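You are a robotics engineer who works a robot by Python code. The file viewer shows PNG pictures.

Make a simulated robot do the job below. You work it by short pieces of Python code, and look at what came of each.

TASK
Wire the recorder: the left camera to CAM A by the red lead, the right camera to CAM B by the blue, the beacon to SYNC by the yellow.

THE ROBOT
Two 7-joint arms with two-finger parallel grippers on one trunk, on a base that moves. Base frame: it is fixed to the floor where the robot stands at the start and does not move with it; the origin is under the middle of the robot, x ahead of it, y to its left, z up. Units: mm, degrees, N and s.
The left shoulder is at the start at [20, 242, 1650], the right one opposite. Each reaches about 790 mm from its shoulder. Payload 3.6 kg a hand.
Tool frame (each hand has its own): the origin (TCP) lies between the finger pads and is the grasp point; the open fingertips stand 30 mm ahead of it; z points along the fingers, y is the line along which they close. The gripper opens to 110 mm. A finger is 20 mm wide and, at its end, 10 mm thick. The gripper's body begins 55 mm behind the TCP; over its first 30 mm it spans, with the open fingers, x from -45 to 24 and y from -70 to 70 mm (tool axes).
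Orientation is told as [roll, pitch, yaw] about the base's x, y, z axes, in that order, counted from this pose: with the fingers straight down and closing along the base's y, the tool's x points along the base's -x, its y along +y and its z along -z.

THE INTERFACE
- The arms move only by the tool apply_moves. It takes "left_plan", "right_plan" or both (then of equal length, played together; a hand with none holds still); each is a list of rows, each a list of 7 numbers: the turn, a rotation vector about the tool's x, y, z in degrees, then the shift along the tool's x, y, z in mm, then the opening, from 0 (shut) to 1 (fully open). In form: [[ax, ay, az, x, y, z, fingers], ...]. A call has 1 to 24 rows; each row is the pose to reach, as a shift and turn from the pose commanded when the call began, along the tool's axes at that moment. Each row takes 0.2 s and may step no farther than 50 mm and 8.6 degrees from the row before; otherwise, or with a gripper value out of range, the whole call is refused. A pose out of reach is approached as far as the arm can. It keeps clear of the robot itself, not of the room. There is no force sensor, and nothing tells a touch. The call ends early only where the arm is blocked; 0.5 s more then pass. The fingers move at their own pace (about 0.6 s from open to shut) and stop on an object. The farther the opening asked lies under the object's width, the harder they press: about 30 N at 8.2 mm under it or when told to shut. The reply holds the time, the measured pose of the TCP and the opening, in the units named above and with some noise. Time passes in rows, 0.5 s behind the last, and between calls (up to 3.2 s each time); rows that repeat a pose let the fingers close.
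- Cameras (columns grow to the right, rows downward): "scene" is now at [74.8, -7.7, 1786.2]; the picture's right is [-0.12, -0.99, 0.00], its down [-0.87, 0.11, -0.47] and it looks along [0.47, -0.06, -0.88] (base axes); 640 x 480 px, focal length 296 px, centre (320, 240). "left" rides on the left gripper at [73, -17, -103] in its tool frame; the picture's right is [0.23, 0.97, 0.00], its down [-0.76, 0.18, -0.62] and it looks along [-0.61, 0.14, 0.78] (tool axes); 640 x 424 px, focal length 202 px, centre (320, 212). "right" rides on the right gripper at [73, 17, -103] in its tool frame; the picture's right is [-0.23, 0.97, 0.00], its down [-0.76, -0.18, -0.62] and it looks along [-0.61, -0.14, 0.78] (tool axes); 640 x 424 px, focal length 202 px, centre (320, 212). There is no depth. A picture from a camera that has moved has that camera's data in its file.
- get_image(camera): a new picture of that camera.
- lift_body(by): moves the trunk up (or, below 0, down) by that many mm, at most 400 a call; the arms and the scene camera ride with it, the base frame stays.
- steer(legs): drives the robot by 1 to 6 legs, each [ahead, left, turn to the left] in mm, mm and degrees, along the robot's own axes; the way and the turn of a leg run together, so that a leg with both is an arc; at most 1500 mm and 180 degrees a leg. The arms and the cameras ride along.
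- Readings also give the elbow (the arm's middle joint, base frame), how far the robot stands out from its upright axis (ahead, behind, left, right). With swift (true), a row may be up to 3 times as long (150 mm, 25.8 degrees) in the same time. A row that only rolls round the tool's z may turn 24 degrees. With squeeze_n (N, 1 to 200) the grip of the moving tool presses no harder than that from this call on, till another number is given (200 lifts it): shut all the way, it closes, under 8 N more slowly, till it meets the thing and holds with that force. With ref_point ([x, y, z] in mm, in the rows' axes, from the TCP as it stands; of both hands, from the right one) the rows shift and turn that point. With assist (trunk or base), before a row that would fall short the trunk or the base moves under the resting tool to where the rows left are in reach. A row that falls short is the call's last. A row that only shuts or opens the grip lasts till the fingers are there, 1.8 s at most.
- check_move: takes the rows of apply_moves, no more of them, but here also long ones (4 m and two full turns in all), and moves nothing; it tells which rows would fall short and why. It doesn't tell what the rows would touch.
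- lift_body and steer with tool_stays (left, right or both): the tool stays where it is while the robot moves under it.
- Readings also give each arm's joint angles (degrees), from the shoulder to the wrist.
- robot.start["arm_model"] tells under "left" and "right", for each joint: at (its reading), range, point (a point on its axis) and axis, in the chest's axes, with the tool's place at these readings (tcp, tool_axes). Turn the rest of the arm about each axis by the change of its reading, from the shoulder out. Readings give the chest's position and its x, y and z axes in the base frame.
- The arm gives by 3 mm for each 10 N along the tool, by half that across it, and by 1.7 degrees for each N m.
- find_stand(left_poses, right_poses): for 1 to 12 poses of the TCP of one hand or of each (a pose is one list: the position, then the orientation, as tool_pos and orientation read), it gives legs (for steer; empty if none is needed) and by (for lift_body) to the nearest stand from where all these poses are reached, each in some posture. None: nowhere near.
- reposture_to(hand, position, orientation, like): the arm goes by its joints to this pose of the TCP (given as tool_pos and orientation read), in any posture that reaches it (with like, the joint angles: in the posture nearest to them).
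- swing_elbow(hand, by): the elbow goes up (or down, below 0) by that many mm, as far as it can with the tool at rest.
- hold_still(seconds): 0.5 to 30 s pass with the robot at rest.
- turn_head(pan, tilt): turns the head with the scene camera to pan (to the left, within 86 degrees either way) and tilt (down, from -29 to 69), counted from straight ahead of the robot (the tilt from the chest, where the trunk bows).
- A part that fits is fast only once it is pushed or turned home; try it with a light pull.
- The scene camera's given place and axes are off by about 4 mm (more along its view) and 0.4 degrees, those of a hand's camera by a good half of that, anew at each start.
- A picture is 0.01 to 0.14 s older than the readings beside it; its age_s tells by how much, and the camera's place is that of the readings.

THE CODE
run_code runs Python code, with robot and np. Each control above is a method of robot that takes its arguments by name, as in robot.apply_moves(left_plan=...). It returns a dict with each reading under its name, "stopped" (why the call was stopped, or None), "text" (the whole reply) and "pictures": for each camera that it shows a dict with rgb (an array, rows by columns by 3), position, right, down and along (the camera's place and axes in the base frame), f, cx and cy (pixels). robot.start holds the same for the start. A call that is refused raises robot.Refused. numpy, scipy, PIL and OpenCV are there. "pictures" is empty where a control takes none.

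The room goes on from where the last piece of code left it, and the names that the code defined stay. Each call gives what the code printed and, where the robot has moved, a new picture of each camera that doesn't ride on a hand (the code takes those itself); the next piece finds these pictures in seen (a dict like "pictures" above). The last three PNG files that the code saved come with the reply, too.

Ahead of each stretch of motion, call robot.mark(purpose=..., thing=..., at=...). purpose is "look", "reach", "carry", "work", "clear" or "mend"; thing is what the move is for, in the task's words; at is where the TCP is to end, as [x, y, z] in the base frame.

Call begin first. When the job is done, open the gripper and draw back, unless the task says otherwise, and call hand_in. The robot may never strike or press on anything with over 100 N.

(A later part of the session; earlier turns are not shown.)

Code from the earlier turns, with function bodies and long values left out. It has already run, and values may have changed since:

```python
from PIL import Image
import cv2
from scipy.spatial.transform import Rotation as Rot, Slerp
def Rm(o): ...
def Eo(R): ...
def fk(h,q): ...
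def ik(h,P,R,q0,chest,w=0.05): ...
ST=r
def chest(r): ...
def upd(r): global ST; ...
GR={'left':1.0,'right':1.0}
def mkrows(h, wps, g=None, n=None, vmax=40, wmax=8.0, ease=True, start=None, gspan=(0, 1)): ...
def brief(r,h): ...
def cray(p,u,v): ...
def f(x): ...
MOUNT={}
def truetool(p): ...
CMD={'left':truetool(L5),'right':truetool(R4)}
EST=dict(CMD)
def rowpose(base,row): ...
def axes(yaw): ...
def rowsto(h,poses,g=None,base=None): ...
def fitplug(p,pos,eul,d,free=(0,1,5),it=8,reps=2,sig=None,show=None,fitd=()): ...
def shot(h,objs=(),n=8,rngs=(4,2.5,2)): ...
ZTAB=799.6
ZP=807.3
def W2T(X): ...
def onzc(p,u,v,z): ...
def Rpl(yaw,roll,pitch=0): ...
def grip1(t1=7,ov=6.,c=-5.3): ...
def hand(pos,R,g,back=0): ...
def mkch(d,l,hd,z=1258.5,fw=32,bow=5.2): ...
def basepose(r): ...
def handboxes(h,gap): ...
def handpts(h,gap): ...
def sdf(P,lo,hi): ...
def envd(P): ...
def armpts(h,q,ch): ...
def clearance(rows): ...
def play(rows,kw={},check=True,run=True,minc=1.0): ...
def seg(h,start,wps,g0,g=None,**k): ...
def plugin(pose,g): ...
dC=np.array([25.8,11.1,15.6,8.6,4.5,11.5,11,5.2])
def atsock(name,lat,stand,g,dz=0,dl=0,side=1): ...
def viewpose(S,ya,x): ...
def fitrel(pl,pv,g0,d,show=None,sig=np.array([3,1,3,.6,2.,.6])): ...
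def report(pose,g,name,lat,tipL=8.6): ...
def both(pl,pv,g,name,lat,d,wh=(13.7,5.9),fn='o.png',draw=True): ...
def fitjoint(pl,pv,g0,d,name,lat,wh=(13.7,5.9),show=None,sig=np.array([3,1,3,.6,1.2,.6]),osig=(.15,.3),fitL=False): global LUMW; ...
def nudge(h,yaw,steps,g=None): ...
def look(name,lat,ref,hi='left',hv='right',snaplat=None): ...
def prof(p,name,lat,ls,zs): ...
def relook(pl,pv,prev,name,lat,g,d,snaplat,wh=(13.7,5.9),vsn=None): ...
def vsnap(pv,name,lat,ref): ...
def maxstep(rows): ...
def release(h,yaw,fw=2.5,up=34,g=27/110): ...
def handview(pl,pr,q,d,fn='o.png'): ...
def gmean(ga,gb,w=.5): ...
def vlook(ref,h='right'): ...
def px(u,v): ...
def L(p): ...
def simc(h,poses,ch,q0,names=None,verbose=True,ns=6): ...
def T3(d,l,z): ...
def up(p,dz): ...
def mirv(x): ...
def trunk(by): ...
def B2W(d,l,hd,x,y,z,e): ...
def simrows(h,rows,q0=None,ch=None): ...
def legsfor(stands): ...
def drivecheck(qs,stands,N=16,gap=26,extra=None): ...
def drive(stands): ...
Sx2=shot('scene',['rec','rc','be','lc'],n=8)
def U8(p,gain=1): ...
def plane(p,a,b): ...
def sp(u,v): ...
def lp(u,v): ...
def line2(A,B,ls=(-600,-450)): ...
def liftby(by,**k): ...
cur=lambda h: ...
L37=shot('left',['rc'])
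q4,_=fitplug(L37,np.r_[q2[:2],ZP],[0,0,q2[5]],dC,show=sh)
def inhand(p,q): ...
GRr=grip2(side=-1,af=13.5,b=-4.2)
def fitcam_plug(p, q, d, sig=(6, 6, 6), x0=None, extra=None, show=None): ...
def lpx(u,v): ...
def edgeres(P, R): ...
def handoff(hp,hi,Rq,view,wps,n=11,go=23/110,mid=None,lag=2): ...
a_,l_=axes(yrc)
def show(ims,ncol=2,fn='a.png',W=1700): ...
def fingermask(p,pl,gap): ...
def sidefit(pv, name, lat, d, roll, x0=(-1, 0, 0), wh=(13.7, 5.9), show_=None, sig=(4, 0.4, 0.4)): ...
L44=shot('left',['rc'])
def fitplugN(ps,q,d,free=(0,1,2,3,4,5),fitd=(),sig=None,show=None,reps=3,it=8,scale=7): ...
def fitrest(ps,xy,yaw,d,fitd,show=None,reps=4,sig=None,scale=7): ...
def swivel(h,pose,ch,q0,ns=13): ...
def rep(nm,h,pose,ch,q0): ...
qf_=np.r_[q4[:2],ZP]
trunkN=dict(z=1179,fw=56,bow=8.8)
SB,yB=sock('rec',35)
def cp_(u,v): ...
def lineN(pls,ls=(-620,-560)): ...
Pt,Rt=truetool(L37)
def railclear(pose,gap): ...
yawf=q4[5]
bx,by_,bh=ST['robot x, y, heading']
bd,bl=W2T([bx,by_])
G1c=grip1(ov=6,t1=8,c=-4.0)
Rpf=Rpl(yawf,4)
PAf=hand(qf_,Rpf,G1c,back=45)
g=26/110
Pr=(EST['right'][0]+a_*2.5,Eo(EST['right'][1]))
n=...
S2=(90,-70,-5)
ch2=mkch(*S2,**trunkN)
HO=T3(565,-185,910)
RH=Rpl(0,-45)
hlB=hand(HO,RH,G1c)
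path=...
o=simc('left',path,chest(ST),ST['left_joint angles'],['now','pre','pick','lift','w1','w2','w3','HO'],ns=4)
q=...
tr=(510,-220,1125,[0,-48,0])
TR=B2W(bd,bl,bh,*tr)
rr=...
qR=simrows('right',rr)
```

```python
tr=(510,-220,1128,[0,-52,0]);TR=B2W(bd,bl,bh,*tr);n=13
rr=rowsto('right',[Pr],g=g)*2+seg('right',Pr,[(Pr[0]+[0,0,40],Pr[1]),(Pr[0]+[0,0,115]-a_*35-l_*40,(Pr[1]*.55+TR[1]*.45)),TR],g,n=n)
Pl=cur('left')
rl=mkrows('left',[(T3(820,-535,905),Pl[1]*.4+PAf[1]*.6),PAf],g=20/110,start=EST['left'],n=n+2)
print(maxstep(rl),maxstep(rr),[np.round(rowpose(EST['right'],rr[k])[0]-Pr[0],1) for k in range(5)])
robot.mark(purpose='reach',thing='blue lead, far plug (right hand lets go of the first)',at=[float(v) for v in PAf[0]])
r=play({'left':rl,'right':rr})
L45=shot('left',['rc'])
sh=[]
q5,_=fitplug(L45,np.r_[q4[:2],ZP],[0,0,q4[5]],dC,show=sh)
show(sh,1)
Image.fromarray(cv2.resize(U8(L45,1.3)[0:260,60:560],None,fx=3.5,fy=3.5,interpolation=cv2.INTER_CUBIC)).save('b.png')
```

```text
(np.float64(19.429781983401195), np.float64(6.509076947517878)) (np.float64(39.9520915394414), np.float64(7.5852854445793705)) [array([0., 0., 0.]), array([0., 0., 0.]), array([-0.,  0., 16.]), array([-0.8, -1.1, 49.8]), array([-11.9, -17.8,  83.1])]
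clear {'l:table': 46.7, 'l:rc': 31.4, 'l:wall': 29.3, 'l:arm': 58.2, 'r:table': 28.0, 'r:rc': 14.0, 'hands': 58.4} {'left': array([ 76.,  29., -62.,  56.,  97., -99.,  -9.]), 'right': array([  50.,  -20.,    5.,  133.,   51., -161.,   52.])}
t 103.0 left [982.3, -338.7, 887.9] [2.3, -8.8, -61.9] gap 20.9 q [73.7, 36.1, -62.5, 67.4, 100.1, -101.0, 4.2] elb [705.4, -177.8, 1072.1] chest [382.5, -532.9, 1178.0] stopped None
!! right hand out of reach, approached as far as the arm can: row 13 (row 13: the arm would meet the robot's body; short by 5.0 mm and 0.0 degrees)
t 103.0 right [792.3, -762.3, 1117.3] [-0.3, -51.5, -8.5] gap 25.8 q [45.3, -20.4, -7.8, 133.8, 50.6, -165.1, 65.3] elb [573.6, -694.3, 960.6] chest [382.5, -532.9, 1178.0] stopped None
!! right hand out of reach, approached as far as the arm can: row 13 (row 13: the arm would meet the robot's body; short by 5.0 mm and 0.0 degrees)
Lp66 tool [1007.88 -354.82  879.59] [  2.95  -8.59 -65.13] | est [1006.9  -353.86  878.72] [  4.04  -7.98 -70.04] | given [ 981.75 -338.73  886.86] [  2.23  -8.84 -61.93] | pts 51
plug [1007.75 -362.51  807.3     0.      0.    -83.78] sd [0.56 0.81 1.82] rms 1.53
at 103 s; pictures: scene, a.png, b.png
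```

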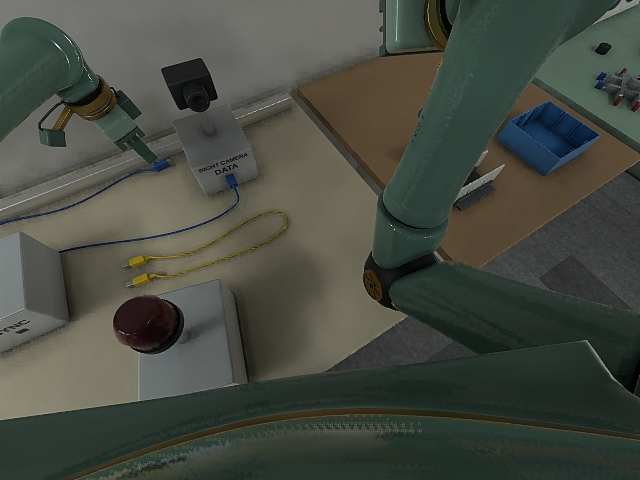

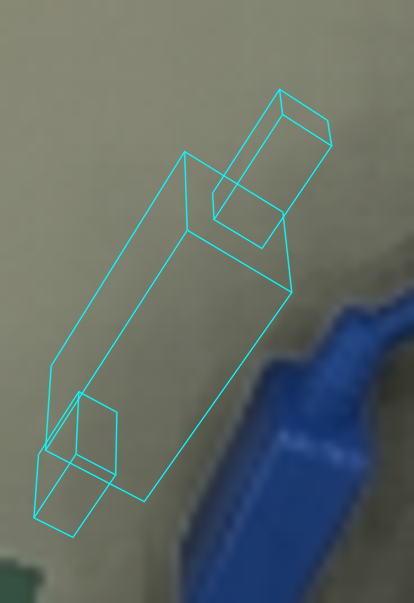

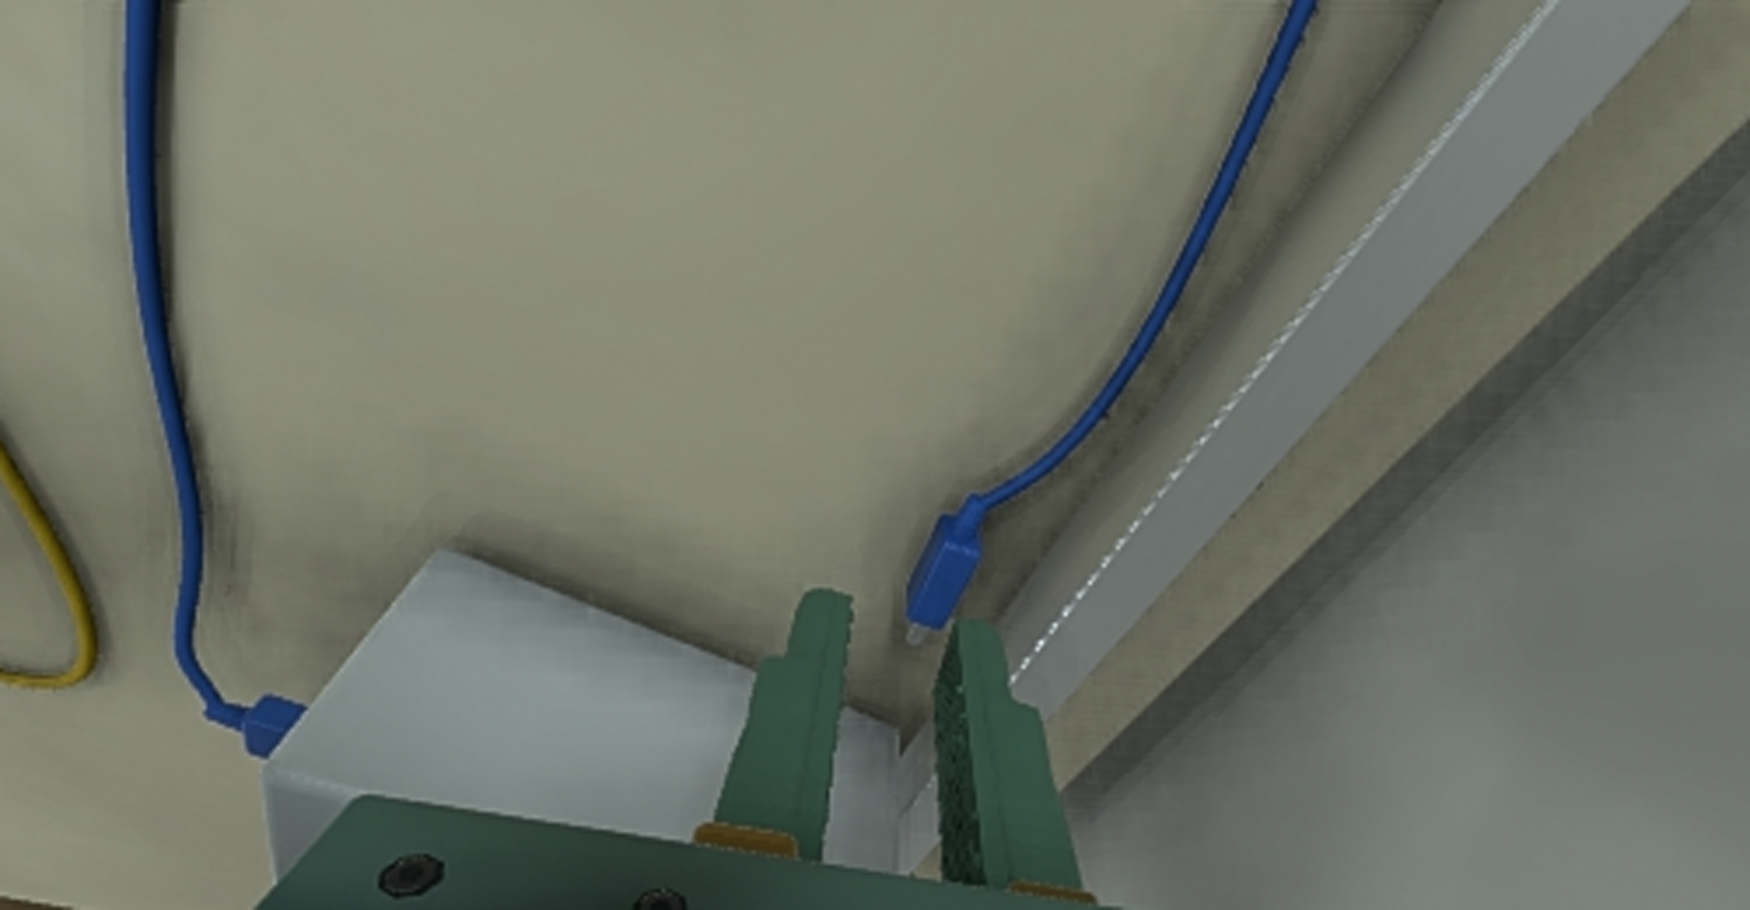

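```python
def unrow(pose,row):
    R=pose[1]@Rot.from_rotvec(row[:3],degrees=True).as_matrix().T;return pose[0]-R@np.array(row[3:6]),R
for h,rows_ in (('left',rl),('right',rr)):
    for D in (EST,CMD): D[h]=rowpose(unrow(D[h],rows_[-1]),rows_[12])
    GR[h]=rows_[12][6]
print(cur('left'),cur('right'))
L45=shot('left',['rc']);R35=shot('right')
sh=[]
q5,_=fitplug(L45,np.r_[q4[:2],ZP],[0,0,q4[5]],dC,show=sh);print(q4)
show(sh,1)
EST['right']=(R35['given'][0]-R35['given'][1]@MOUNT['right'][1].T@MOUNT['right'][0],R35['given'][1]@MOUNT['right'][1].T);print(cur('right'))
qR=np.array(ST['right_joint angles'])
drivecheck({'right':qR},[S2]);drivecheck({'right':qR},[(90,-400,-9),S2])
simc('right',[B2W(*S2,*(Rpl(bh,0).T@(EST['right'][0]-[bx,by_,0])),[0,-51.5,0]),(T3(530,-280,1060),[20,-35,-10]),hand(HO,RH,GRr),atsock('rec',35,30,GRr,side=-1),atsock('rec',35,-5,GRr,side=-1)],ch2,qR,['start','mid','HO','pre','ins'],ns=4);
```

```text
(array([ 985.63, -342.21,  888.  ]), array([  2.28,  -9.03, -61.87])) (array([ 798.56, -770.94, 1115.92]), array([ -0.  , -51.59,  -8.72]))
Lp67 tool [ 982.77 -340.91  889.04] [  2.22  -8.87 -62.04] | est [ 985.63 -342.21  888.  ] [  2.28  -9.03 -61.87] | given [ 981.75 -338.73  886.86] [  2.23  -8.84 -61.93] | pts 113
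Rp68 tool [ 798.56 -770.94 1115.92] [ -0.13 -51.48  -8.61] | est [ 798.56 -770.94 1115.92] [ -0.   -51.59  -8.72] | given [ 794.11 -762.11 1115.24] [ -0.22 -51.41  -8.54] | pts 0
plug [1010.77 -361.18  807.3     0.      0.    -70.42] sd [0.13 0.14 0.36] rms 2.86 
[1014.04 -358.7   807.3     0.      0.    -69.48]
(array([ 794.11, -762.11, 1115.24]), array([ -0.22, -51.41,  -8.54]))
drive {'right:hand': (50, 'be', 0.53), 'right:arm': (4, 'be', 0.53)} max d 189
drive {'right:hand': (48, 'be', 1.6), 'right:arm': (56, 'be', 1.27)} max d 189
   r start  [ 509. -388.] z1115 [  0. -52.  -5.] q [  45.  -20.   -7.  133.   47. -161.   62.] err 0 elb [ 303. -283.] 957 clr 110 table
   r mid    [ 530. -280.] z1060 [ 20. -35. -10.] q [  39.  -20.  -16.  125.   66. -161.   87.] err 17 elb [ 279. -270.] 938 clr 90 table
   r HO     [ 529. -191.] z924 [ 47. -15. -16.] q [  19.  -16.  -16.  115.   62. -117.   68.] err 0 elb [ 191. -260.] 889 clr 42 table
   r pre    [ 572. -162.] z858 [ -0. -22.  13.] q [  36.  -16.  -40.   88.   39. -122.   67.] err 0 elb [ 260. -276.] 923 clr 50 table
   r ins    [ 607. -163.] z858 [ -0. -22.  13.] q [  42.  -17.  -40.   78.   39. -116.   64.] err 0 elb [ 288. -280.] 944 clr 80 table
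at 103 s; pictures: a.png
```

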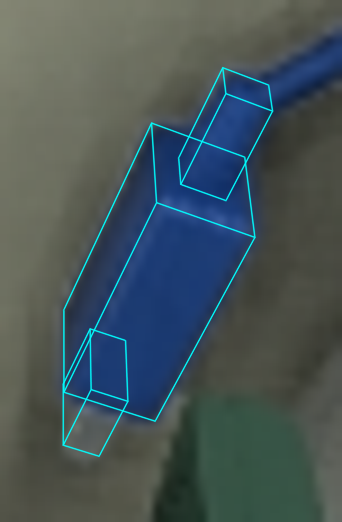

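```python
ft=[W2T(onzc(L45,60+u/3.5,v/3.5,ZTAB)) for u,v in [(998,622),(1440,5),(903,745)]];print(ft,W2T(q5))
EST['left']=truetool(L45)
Rpf=Rpl(q5[5],4)
Pp=hand(q5[:3]-axes(q5[5])[1]*.6,Rpf,G1c);PA=hand(q5[:3]-axes(q5[5])[1]*.6,Rpf,G1c,back=34)
rows=mkrows('left',[PA,Pp],g=20/110,start=EST['left'],n=6)
for row in rows: 
    p_=rowpose(EST['left'],row);print(np.round(Rpf.T@(p_[0]-Pp[0]),1),np.round(railclear((p_[0],Eo(p_[1])),21),1))
rows=rows+rowsto('left',[Pp],g=0)
play({'left':rows},run=False)
```

```text
[array([ 918.92, -595.44]), array([ 915.24, -445.53]), array([ 918.19, -660.66])] [ 892.68 -595.96]
[-24.4 -11.1  54.7] [39.5 56.4]
[-17.3  -6.7  50.7] [33.5 52.5]
[-8.1 -1.5 40.8] [21.7 42.9]
[-2.2  0.6 23.3] [10.2 25.5]
[-0.2  0.4  7.5] [3.4 9.7]
[-0.  0.  0.] [3.2 2.2]
clear {'l:table': 2.2, 'l:rc': 6.4, 'l:wall': 30.4, 'l:arm': 49.2} {'left': array([ 73.,  26., -63.,  49.,  92., -92., -16.])}
7 every row is in reach
at 103 s; pictures: scene
```

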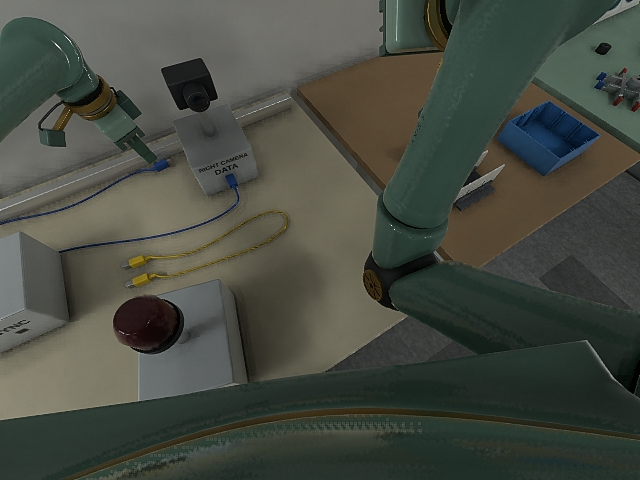

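```python
rows=mkrows('left',[PA,Pp],g=20/110,start=EST['left'],n=6)+rowsto('left',[Pp],g=20/110)+rowsto('left',[Pp],g=0)
robot.mark(purpose='reach',thing='blue lead, far plug',at=[float(v) for v in Pp[0]])
r=play({'left':rows})
L46=shot('left')
sh=[]
q6,_=fitplug(L46,q5[:3],[4,0,q5[5]],dC,free=(0,1,3,4,5),show=sh,sig=np.array([2,2,3,3,3.]))
gP=inhand(L46,q6);print(gP[0],Eo(gP[1]),G1c[0])
show(sh,1)
Image.fromarray(cv2.resize(U8(L46,1.3)[0:260,180:560],None,fx=4,fy=4,interpolation=cv2.INTER_CUBIC)).save('b.png')
```

```text
clear {'l:table': 2.2, 'l:rc': 6.4, 'l:wall': 30.4, 'l:arm': 49.2} {'left': array([ 73.,  26., -63.,  49.,  92., -92., -16.])}
t 105.8 left [1005.2, -361.1, 835.8] [3.9, -8.0, -70.9] gap 10.9 q [72.4, 26.0, -62.1, 50.2, 92.3, -92.6, -15.2] elb [720.2, -227.3, 1058.0] chest [382.6, -533.2, 1178.0] stopped None
Lp69 tool [1008.17 -361.29  834.26] [  3.95  -8.02 -71.01] | est [1008.17 -361.29  834.26] [  4.04  -7.98 -70.99] | given [1008.17 -360.11  835.41] [  3.89  -8.04 -71.02] | pts 0
plug [1010.43 -361.3   807.3     3.46    0.13  -70.92] sd [0.13 0.16 0.58 0.9  0.26] rms 3.53 
[-0.81 -0.5  27.04] [ 0.45 -8.14  0.41] [-0.77  0.   27.03]
at 106 s; pictures: scene, a.png, b.png
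```

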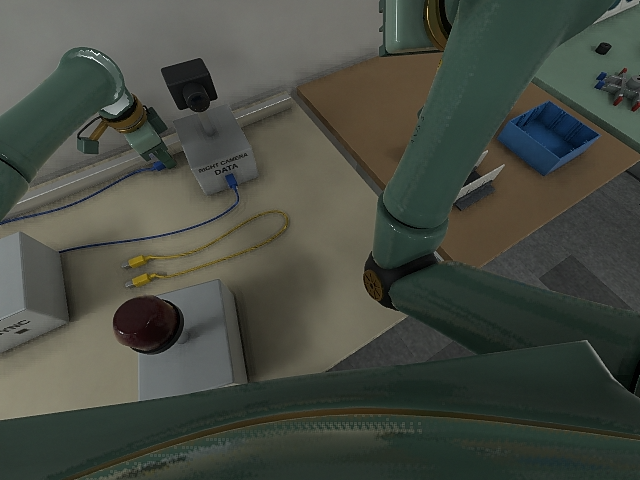

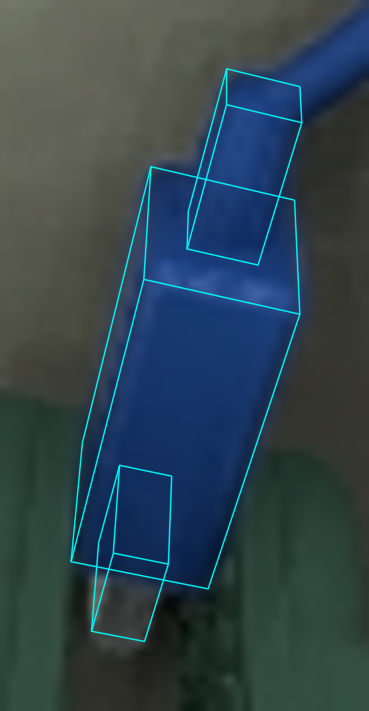

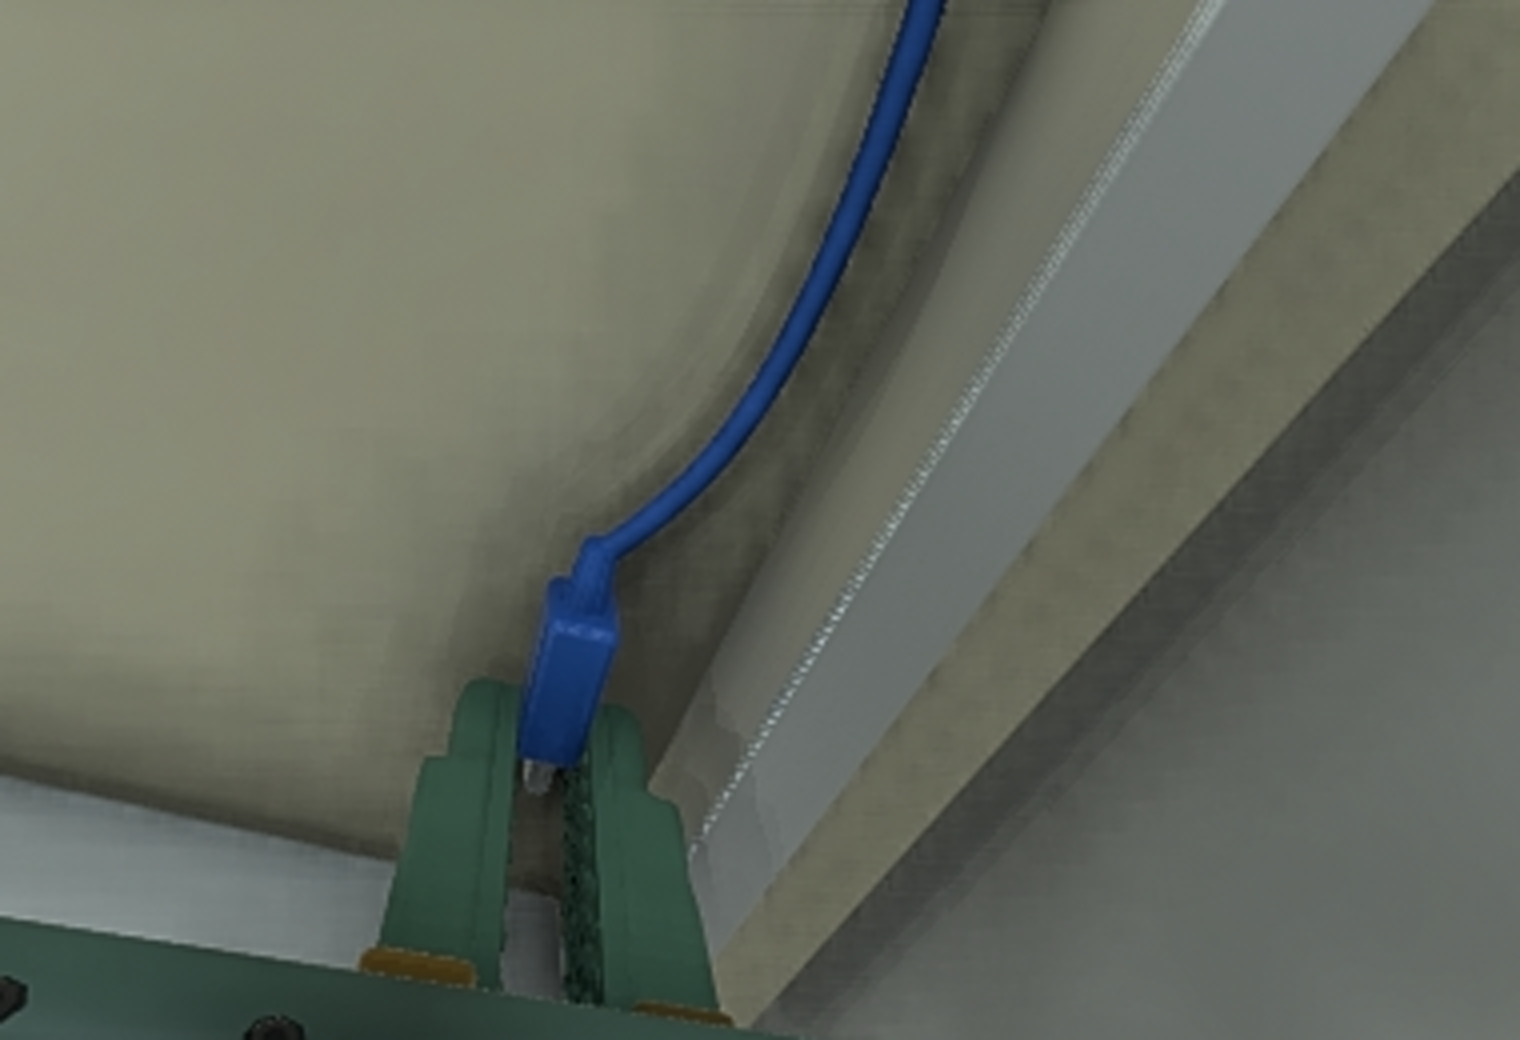

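```python
Pl=cur('left');ap=axes(q6[5])[0]
wps=[(Pl[0]+[0,0,40]-ap*5-axes(q6[5])[1]*5,Pl[1]),hand(T3(775,-500,885),Rpl(-60,0),gP),hand(T3(635,-415,880),Rpl(-42,-5),gP),hand(T3(590,-305,885),Rpl(-22,-22),gP)]
rl=mkrows('left',wps,start=EST['left'],n=16)
print(maxstep(rl));play({'left':rl},run=False)
q=simrows('left',rl);P3=wps[-1]
legs=[(90,-400,-9),S2]
st0=np.array([bd,bl,bh])
for a0,a1 in [(st0,np.array(legs[0])),(np.array(legs[0]),np.array(legs[1]))]:
    for s in np.linspace(0,1,4)[1:]:
        st=a0*(1-s)+a1*s;c_=mkch(*st,**trunkN)
        q,e,el=ik('left',P3[0],Rm(P3[1]),q,c_);D=envd(armpts('left',q,c_));print(np.round(st),np.round(q),'e %.0f'%e,np.round(W2T(el)),round(el[2]),round(min(D.values())-48))
for mid in [(90,-400,-9),(80,-430,-9),(90,-450,-12)]: drivecheck({'right':qR},[mid,S2])
```

```text
(np.float64(34.35527696468658), np.float64(6.398510836971862))
clear {'l:table': 16.3, 'l:rec': 8.7, 'l:rc': 19.0, 'l:wall': 31.1, 'l:arm': 51.6} {'left': array([ 61., 113., -82., 126., 128., -61.,   6.])}
16 every row is in reach
[ 156. -524.   -9.] [ 62. 100. -76. 126. 121. -65.  24.] e 0 [425. -37.] 1199 153
[ 123. -462.   -9.] [ 65.  87. -74. 122. 118. -72.  38.] e 0 [447.  -0.] 1159 153
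[  90. -400.   -9.] [ 70.  74. -74. 115. 116. -78.  48.] e 0 [465.  19.] 1128 153
[  90. -290.   -8.] [ 76.  53. -78. 109. 110. -81.  63.] e 0 [518.  48.] 1100 139
[  90. -180.   -6.] [ 80.  31. -80.  94. 107. -83.  70.] e 0 [544.  56.] 1090 112
[ 90. -70.  -5.] [ 82.   9. -81.  70. 107. -83.  67.] e 0 [531.  52.] 1092 125
drive {'right:hand': (48, 'be', 1.6), 'right:arm': (56, 'be', 1.27)} max d 189
drive {'right:hand': (48, 'be', 1.67), 'right:arm': (61, 'be', 1.33)} max d 189
drive {'right:hand': (48, 'be', 1.67), 'right:arm': (58, 'be', 1.4)} max d 189
at 106 s; pictures: scene
```

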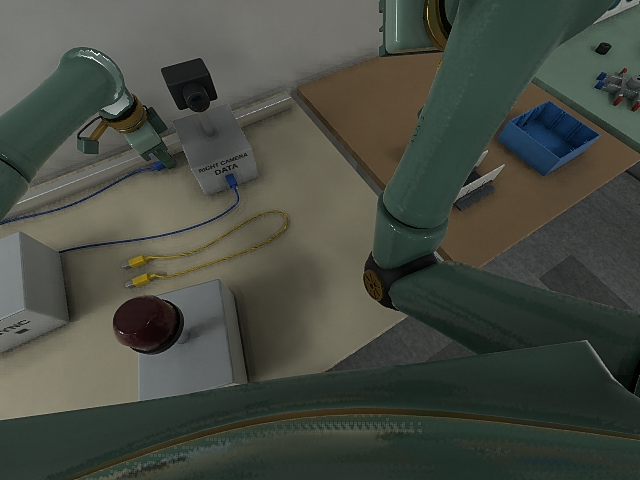

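```python
wps=[(Pl[0]+[0,0,40]-ap*5-axes(q6[5])[1]*5,Pl[1]),hand(T3(770,-505,885),Rpl(-60,0),gP),hand(T3(618,-420,882),Rpl(-42,-5),gP),hand(T3(575,-305,885),Rpl(-22,-22),gP)]
rl=mkrows('left',wps,start=EST['left'],n=16)
c=clearance({'left':rl});assert c['l:rec']>18 and c['l:be']>25,c
robot.mark(purpose='carry',thing='blue lead plug round the recorder towards CAM B',at=[float(v) for v in wps[-1][0]])
r=play({'left':rl})
L47=shot('left',['rec'],rngs=(6,4,2.5,2))
Image.fromarray(cv2.resize(U8(L47,1.2),None,fx=2.5,fy=2.5,interpolation=cv2.INTER_CUBIC)).save('b.png')
```

```text
clear {'l:table': 16.6, 'l:rec': 23.7, 'l:rc': 19.3, 'l:wall': 31.0, 'l:arm': 51.8} {'left': array([ 62., 115., -85., 129., 126., -60.,   6.])}
clear {'l:table': 16.6, 'l:rec': 23.7, 'l:rc': 19.3, 'l:wall': 31.0, 'l:arm': 51.8} {'left': array([ 62., 115., -85., 129., 126., -60.,   6.])}
t 109.6 left [633.5, -144.5, 910.8] [-21.6, -7.5, -18.6] gap 10.9 q [56.1, 115.8, -81.1, 129.3, 127.2, -56.7, 3.6] elb [408.5, -0.0, 1251.8] chest [383.2, -533.0, 1178.4] stopped None
Lp70 tool [ 636.08 -145.49  910.58] [-21.63  -7.48 -18.53] | est [ 634.74 -146.86  910.26] [-21.74  -7.39 -18.56] | given [ 635.37 -144.56  910.42] [-21.64  -7.52 -18.6 ] | pts 77
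at 110 s; pictures: scene, b.png
```

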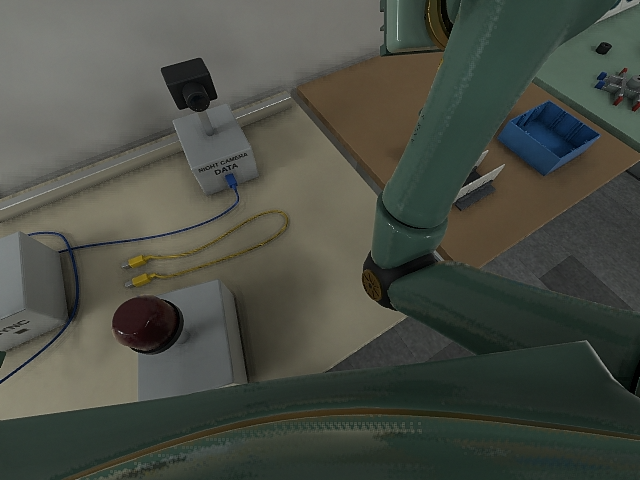

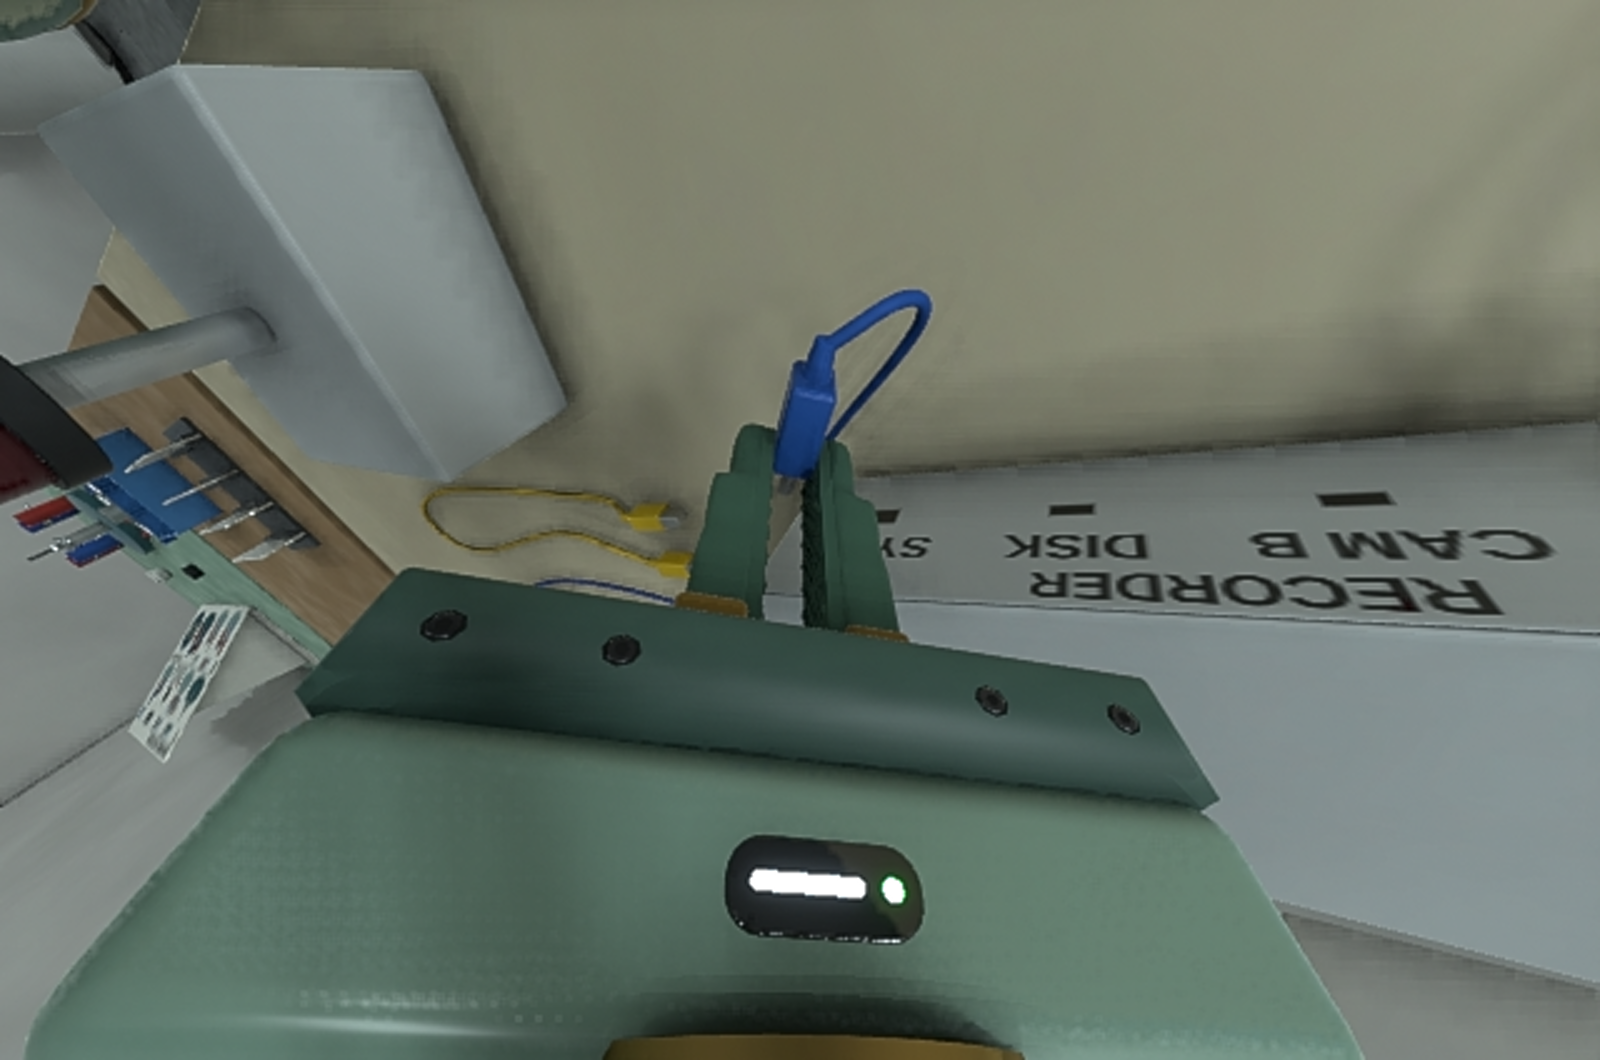

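```python
EST['left']=truetool(L47)
def drive(stands,stays=()):
    kw={'tool_stays':'both' if len(stays)==2 else stays[0]} if stays else {}
    b0=basepose(ST);r=robot.steer(legs=legsfor(stands),**kw);upd(r);b1=basepose(r);Q=b1[1]@b0[1].T
    for D in (CMD,EST):
        for h in D:
            if h not in stays: D[h]=(b1[0]+Q@(D[h][0]-b0[0]),Q@D[h][1])
    print(r['t'],r['robot x, y, heading'],W2T(r['robot x, y, heading']),r['stopped'],[l for l in r['text'].split('\n') if ':' not in l or 'bump' in l or 'short' in l])
    for h in('left','right'): print(h,r[h+'_tool_pos'],EST[h][0],r[h+'_orientation'],Eo(EST[h][1]),r[h+'_joint angles'],W2T(r[h+'_elbow']),r[h+'_elbow'][2],r[h+'_finger_gap'])
    return r
print(legsfor([(80,-430,-9),S2]))
robot.mark(purpose='carry',thing='blue lead plug (drive to CAM B)',at=[float(v) for v in EST['left'][0]])
r=drive([(80,-430,-9),S2],stays=('left',))
```

```text
[[-160.86171359168858, 100.81690731393006, 0.0], [-120.07754055101405, 339.59896674411675, 4.0]]
121.1 [107.4, -62.8, -4.7] [ 88.92 -87.01] None []
left [632.2, -162.2, 909.6] [ 636.08 -145.49  910.58] [-21.6, -7.3, -18.0] [-21.63  -7.48 -18.53] [78.2, 9.5, -75.2, 76.2, 102.0, -88.5, 73.7] [525.66  43.25] 1070.1 10.9
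right [589.2, -268.5, 1116.8] [ 592.96 -266.67 1115.24] [-0.4, -51.5, -4.2] [ -0.22 -51.41  -4.24] [45.6, -21.0, -7.5, 133.9, 50.0, -165.0, 64.5] [ 304.69 -296.42] 958.7 25.8
at 121 s; pictures: scene
```

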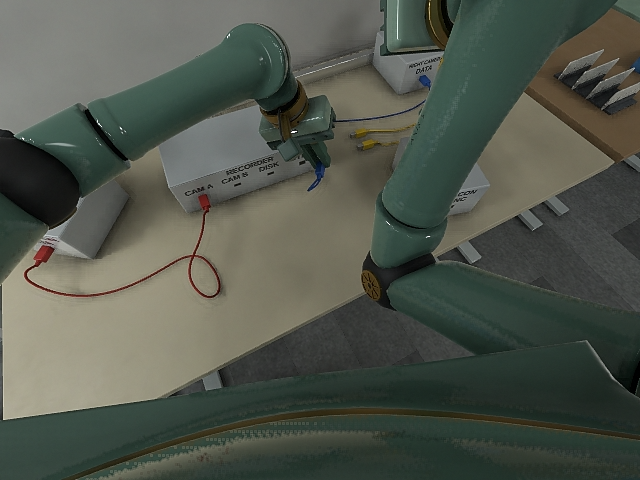

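```python
def giventool(h,n=6):
    Ps=[];Rs=[]
    for i in range(n):
        p=robot.get_image(camera=h)['pictures'][h];R=np.stack([p['right'],p['down'],p['along']],1)@MOUNT[h][1].T;Ps.append(p['position']-R@MOUNT[h][0]);Rs.append(R)
    return np.mean(Ps,0),Rot.from_matrix(Rs).mean().as_matrix()
for h in EST:
    G_=giventool(h);P=(G_[0]*2+np.array(ST[h+'_tool_pos']))/3;EST[h]=(P,G_[1]);CMD[h]=EST[h]
L48=shot('left',['rec','be'],rngs=(6,4,2.5,2));S6=shot('scene',['rec','lc'],rngs=(7,4,2.5,2));R36=shot('right')
ims=[cv2.resize(U8(Sx2,1.2)[190:300,270:380],None,fx=8,fy=8,interpolation=cv2.INTER_CUBIC),cv2.resize(U8(S6,1.2)[190:310,150:260],None,fx=8,fy=8,interpolation=cv2.INTER_CUBIC)]
show(ims,2,W=1800)
Image.fromarray(np.hstack([cv2.resize(U8(L48,1.2),None,fx=1.5,fy=1.5,interpolation=cv2.INTER_CUBIC),cv2.resize(U8(R36),None,fx=1.5,fy=1.5,interpolation=cv2.INTER_CUBIC)])).save('b.png')
```

```text
Lp71 tool [ 634.37 -160.85  910.22] [-21.63  -7.3  -18.09] | est [ 633.45 -161.17  910.06] [-21.54  -7.4  -17.84] | given [ 634.07 -160.65  910.3 ] [-21.54  -7.4  -17.84] | pts 314
Rp73 tool [ 590.55 -268.87 1115.57] [ -0.37 -51.35  -4.39] | est [ 590.55 -268.87 1115.57] [ -0.37 -51.35  -4.39] | given [ 591.22 -269.06 1114.95] [ -0.37 -51.35  -4.39] | pts 0
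at 121 s; pictures: a.png, b.png
```

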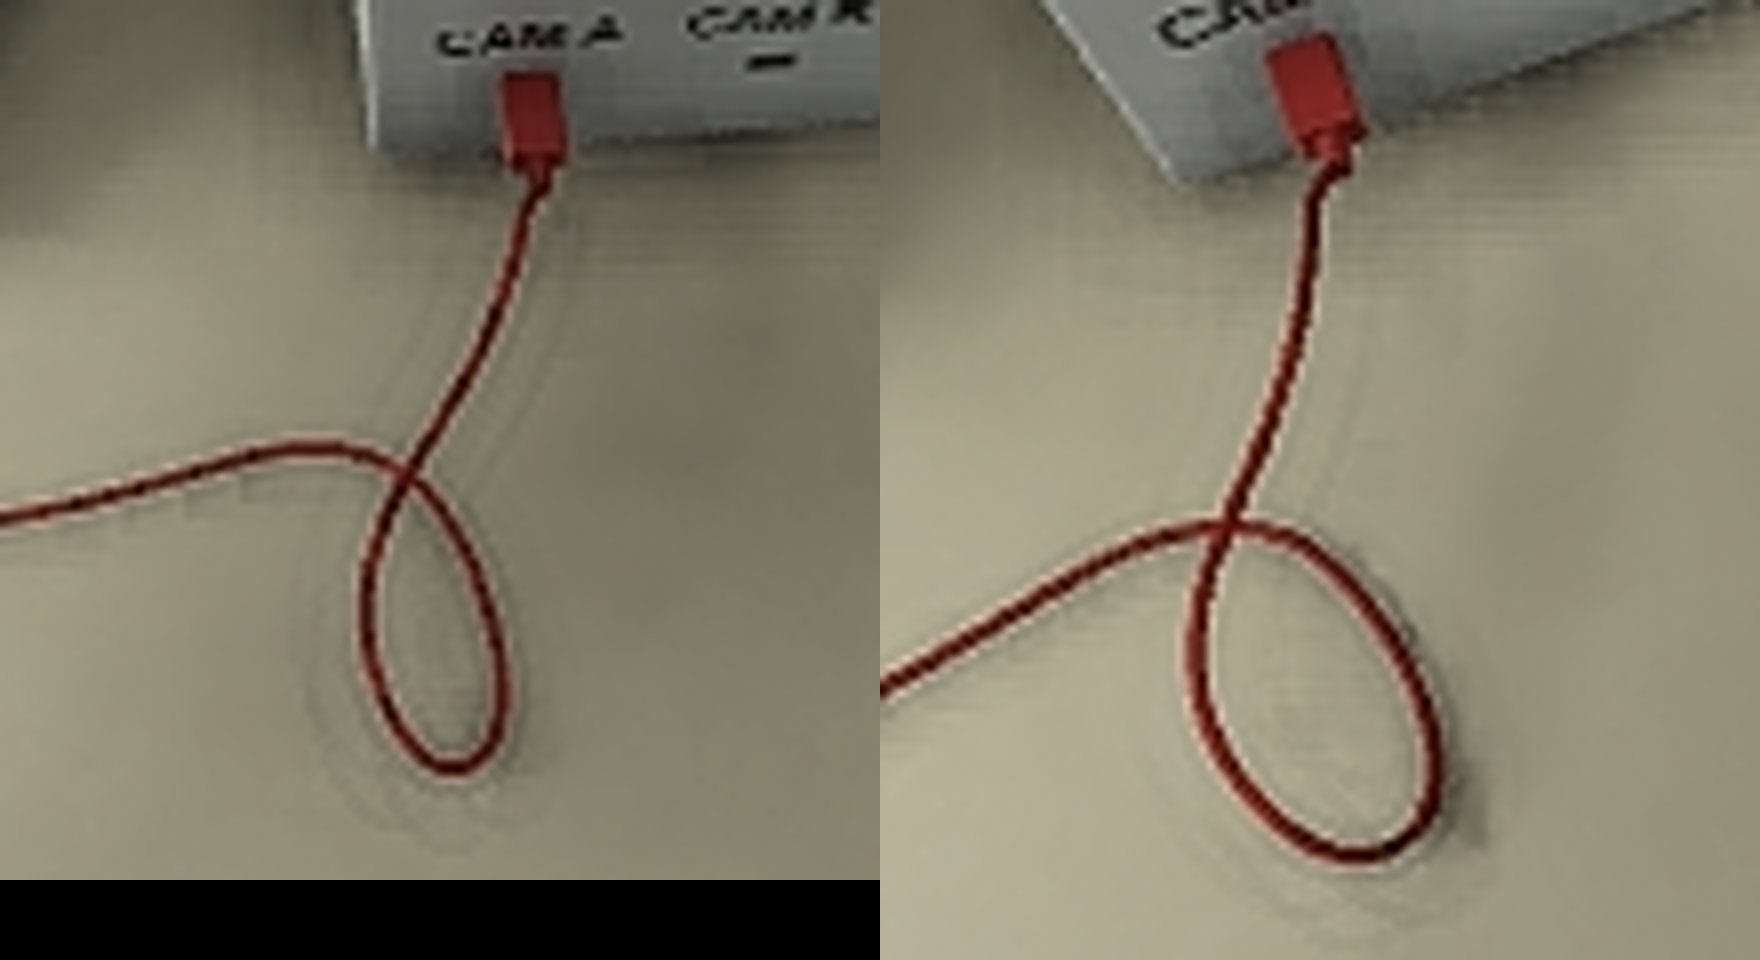

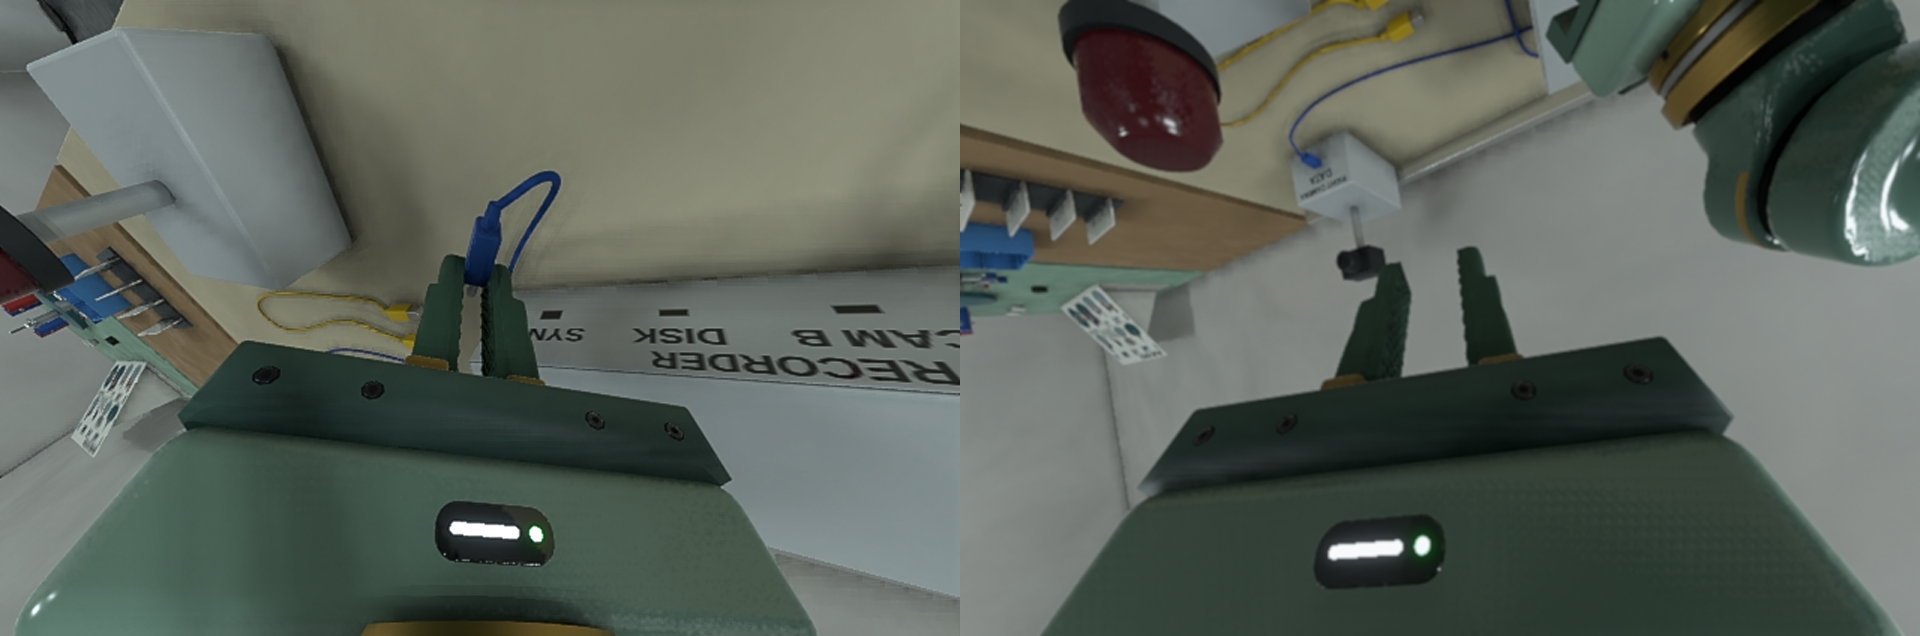

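```python
EST['left']=truetool(L48)
HO=T3(568,-190,908);RH=Rpl(2,-45)
hl=hand(HO,RH,gP);hr=hand(HO,RH,GRr,back=28);hr2=hand(HO,RH,GRr,back=85)
Pl=cur('left');Pr=cur('right')
n=12
rl=mkrows('left',[hl],start=EST['left'],n=n-3);rl+=[rl[-1]]*3
rr=mkrows('right',[(T3(520,-335,1060),[12,-45,-8]),(hr2[0]+[0,0,8],hr2[1]*.75+np.array([12,-45,-8])*.25),hr],g=26/110,start=EST['right'],n=n)
print(maxstep(rl),maxstep(rr))
play({'left':rl,'right':rr},run=False)
q=np.array(ST['right_joint angles']);ch=chest(ST)
for row in rr:
    q,e,el=ik('right',*rowpose(EST['right'],row),q,ch);print(np.round(q),round(e,1),np.round(W2T(el)),round(el[2]))
```

```text
(np.float64(18.650762739656404), np.float64(4.422201406202222)) (np.float64(31.314607416883675), np.float64(6.02000320881001))
clear {'l:rec': 38.8, 'hands': 12.4} {'left': array([ 60.,  44., -62., 112.,  92., -64.,  85.]), 'right': array([  20.,  -18.,  -14.,  118.,   67., -125.,   72.])}
12 right hand would fall short: row 1, 2, 3, 4, 5, 6, 7, 8, 9, 10, 11, 12 (row 1: the arm would meet the robot's body; short by 12.0 mm and 1.0 degrees; another posture of the arm reaches the last pose; with assist the robot looks for a place from which the rows are in reach)
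[  44.  -20.   -9.  133.   48. -161.   64.] 1.5 [ 298. -299.] 951
[  41.  -20.  -12.  133.   49. -159.   67.] 0.0 [ 288. -294.] 943
[  38.  -20.  -15.  132.   49. -156.   69.] 0.0 [ 275. -289.] 933
[  35.  -20.  -16.  131.   51. -154.   71.] 0.0 [ 264. -284.] 926
[  33.  -20.  -16.  131.   58. -156.   77.] 0.0 [ 256. -281.] 921
[  31.  -20.  -16.  132.   67. -160.   84.] 0.1 [ 247. -278.] 916
[  31.  -15.  -18.  132.   79. -161.   95.] 0.2 [ 239. -303.] 906
[  28.  -16.  -17.  132.   80. -158.   95.] 0.0 [ 227. -294.] 901
[  25.  -17.  -16.  130.   78. -151.   90.] 0.0 [ 214. -286.] 896
[  22.  -17.  -16.  126.   72. -139.   81.] 0.0 [ 202. -279.] 892
[  21.  -18.  -15.  121.   69. -129.   75.] 0.0 [ 197. -274.] 891
[  20.  -18.  -14.  118.   67. -125.   72.] 0.0 [ 196. -272.] 891
at 121 s; pictures: scene
```

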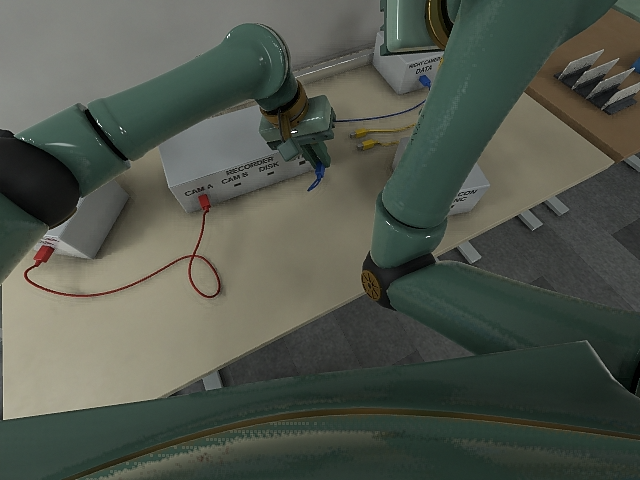

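```python
def jointpath(h,q1,other=None,N=15,gap=26,verbose=True):
    q0=np.array(ST[h+'_joint angles']);ch=chest(ST);best={}
    for s in np.linspace(0,1,N):
        q=q0*(1-s)+np.array(q1)*s;p,R,_=fk(h,q);P=ch[1]@p+ch[0];R=ch[1]@R;X=handpts(h,gap)@R.T+P
        D=envd(X);A=envd(armpts(h,q,ch));v={'hand':min(D.values()),'arm':min(A.values())-48}
        if other is not None:
            Q=(X-other[0])@Rm(other[1]);v['hands']=min(sdf(Q,lo,hi).min() for lo,hi in handboxes('left' if h=='right' else 'right',12))
        if verbose: print(np.round(W2T(P)),round(P[2]),{k:round(x) for k,x in v.items()})
        for k in v: best[k]=min(best.get(k,1e9),v[k])
    return best
hr3=hand(HO,RH,GRr,back=45)
for t in swivel('right',hr3,ch,[30,5,-30,115,65,-100,80]): print(round(t[0]),t[1],np.round(t[2]),np.round(W2T(t[3])),round(t[3][2]))
q1,e,el=ik('right',hr3[0],Rm(hr3[1]),np.array([35,12,-40,120,65,-95,90.]),ch);print(np.round(q1),e)
print(jointpath('right',q1,other=hl))
```

```text
36 table [  24.   -7.  -20.  121.   74. -121.   81.] [ 198. -334.] 883
46 table [  31.    7.  -30.  121.   75. -107.   87.] [ 205. -411.] 894
73 table [ 38.  18. -40. 121.  75. -94.  91.] [ 215. -470.] 921
88 be [ 46.  25. -50. 121.  74. -83.  94.] [ 226. -513.] 954
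77 be [ 55.  31. -60. 121.  73. -73.  98.] [ 238. -542.] 989
69 be [ 64.  34. -70. 121.  71. -65. 101.] [ 249. -561.] 1024
64 be [ 73.  36. -80. 121.  69. -57. 105.] [ 260. -574.] 1059
63 be [ 81.  37. -90. 121.  66. -49. 109.] [ 271. -580.] 1094
66 be [  90.   36. -100.  121.   62.  -42.  115.] [ 281. -581.] 1129
71 be [  99.   34. -110.  121.   55.  -35.  122.] [ 292. -576.] 1166
[ 36.  16. -38. 121.  75. -96.  90.] 0.010484428970726151
[ 506. -404.] 1117 {'hand': 87, 'arm': 111, 'hands': 209}
[ 517. -390.] 1115 {'hand': 99, 'arm': 105, 'hands': 198}
[ 526. -375.] 1111 {'hand': 103, 'arm': 99, 'hands': 186}
[ 534. -360.] 1105 {'hand': 105, 'arm': 94, 'hands': 174}
[ 540. -344.] 1097 {'hand': 110, 'arm': 89, 'hands': 157}
[ 545. -329.] 1087 {'hand': 117, 'arm': 85, 'hands': 137}
[ 547. -313.] 1076 {'hand': 124, 'arm': 80, 'hands': 117}
[ 548. -298.] 1063 {'hand': 130, 'arm': 77, 'hands': 98}
[ 547. -284.] 1049 {'hand': 132, 'arm': 74, 'hands': 79}
[ 544. -271.] 1034 {'hand': 132, 'arm': 71, 'hands': 62}
[ 540. -258.] 1018 {'hand': 126, 'arm': 69, 'hands': 49}
[ 534. -247.] 1002 {'hand': 116, 'arm': 68, 'hands': 39}
[ 527. -237.] 985 {'hand': 109, 'arm': 67, 'hands': 36}
[ 519. -229.] 968 {'hand': 107, 'arm': 66, 'hands': 29}
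[ 510. -222.] 952 {'hand': 100, 'arm': 66, 'hands': 23}
{'hand': np.float64(86.57610060591365), 'arm': np.float64(66.05946237196838), 'hands': np.float64(23.276361349133694)}
at 121 s; pictures: none, as the robot has not moved
```

```python
rl=mkrows('left',[hl],start=EST['left'],n=7)
print(maxstep(rl))
robot.mark(purpose='carry',thing='blue lead plug to the hand-over, for CAM B',at=[float(v) for v in hl[0]])
r=play({'left':rl})
robot.mark(purpose='reach',thing='blue lead plug (to take it over from the left hand)',at=[float(v) for v in hr3[0]])
r=robot.reposture_to(hand='right',position=[float(v) for v in hr3[0]],orientation=[float(v) for v in hr3[1]],like=[float(v) for v in q1]);upd(r);brief(r,'right')
EST['right']=(hr3[0].copy(),Rm(hr3[1]));CMD['right']=EST['right']
L49=shot('left',['rec','be'],rngs=(5,3,2));R37=shot('right')
P_,e_=plugin(truetool(L49),gP);qh=np.r_[P_,e_];print(qh)
Image.fromarray(np.hstack([cv2.resize(U8(L49,1.2),None,fx=1.5,fy=1.5,interpolation=cv2.INTER_CUBIC),cv2.resize(U8(R37),None,fx=1.5,fy=1.5,interpolation=cv2.INTER_CUBIC)])).save('a.png')
handview(L49,R37,qh,dC)
```

```text
(np.float64(25.432858281349624), np.float64(6.0208952391177))
clear {'l:rec': 39.1} {'left': array([ 60.,  44., -62., 112.,  92., -64.,  85.])}
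t 123.0 left [592.5, -28.0, 926.5] [-44.6, -5.4, 8.1] gap 10.9 q [60.3, 44.1, -63.0, 112.9, 91.5, -63.7, 85.8] elb [415.9, 348.9, 1033.5] chest [164.1, -69.9, 1177.2] stopped None
t 125.4 right [549.1, -92.8, 951.8] [47.1, -15.4, -13.9] gap 25.8 q [54.8, 30.8, -59.5, 121.3, 73.0, -73.6, 97.5] elb [359.5, -467.2, 986.1] chest [165.1, -70.3, 1175.0] stopped None
Lp74 tool [593.52 -26.87 926.35] [-44.42  -5.42   8.03] | est [595.67 -27.55 927.47] [-44.81  -5.46   8.06] | given [594.56 -28.01 926.86] [-44.45  -5.44   8.16] | pts 142
Rp75 tool [548.28 -91.69 951.69] [ 47.17 -15.4  -13.89] | est [548.28 -91.69 951.69] [ 47.16 -15.36 -13.94] | given [549.54 -92.96 952.11] [ 47.18 -15.43 -13.85] | pts 0
[594.95 -45.46 906.75 -44.62   0.08   2.01]
at 125 s; pictures: scene, a.png, o.png
```

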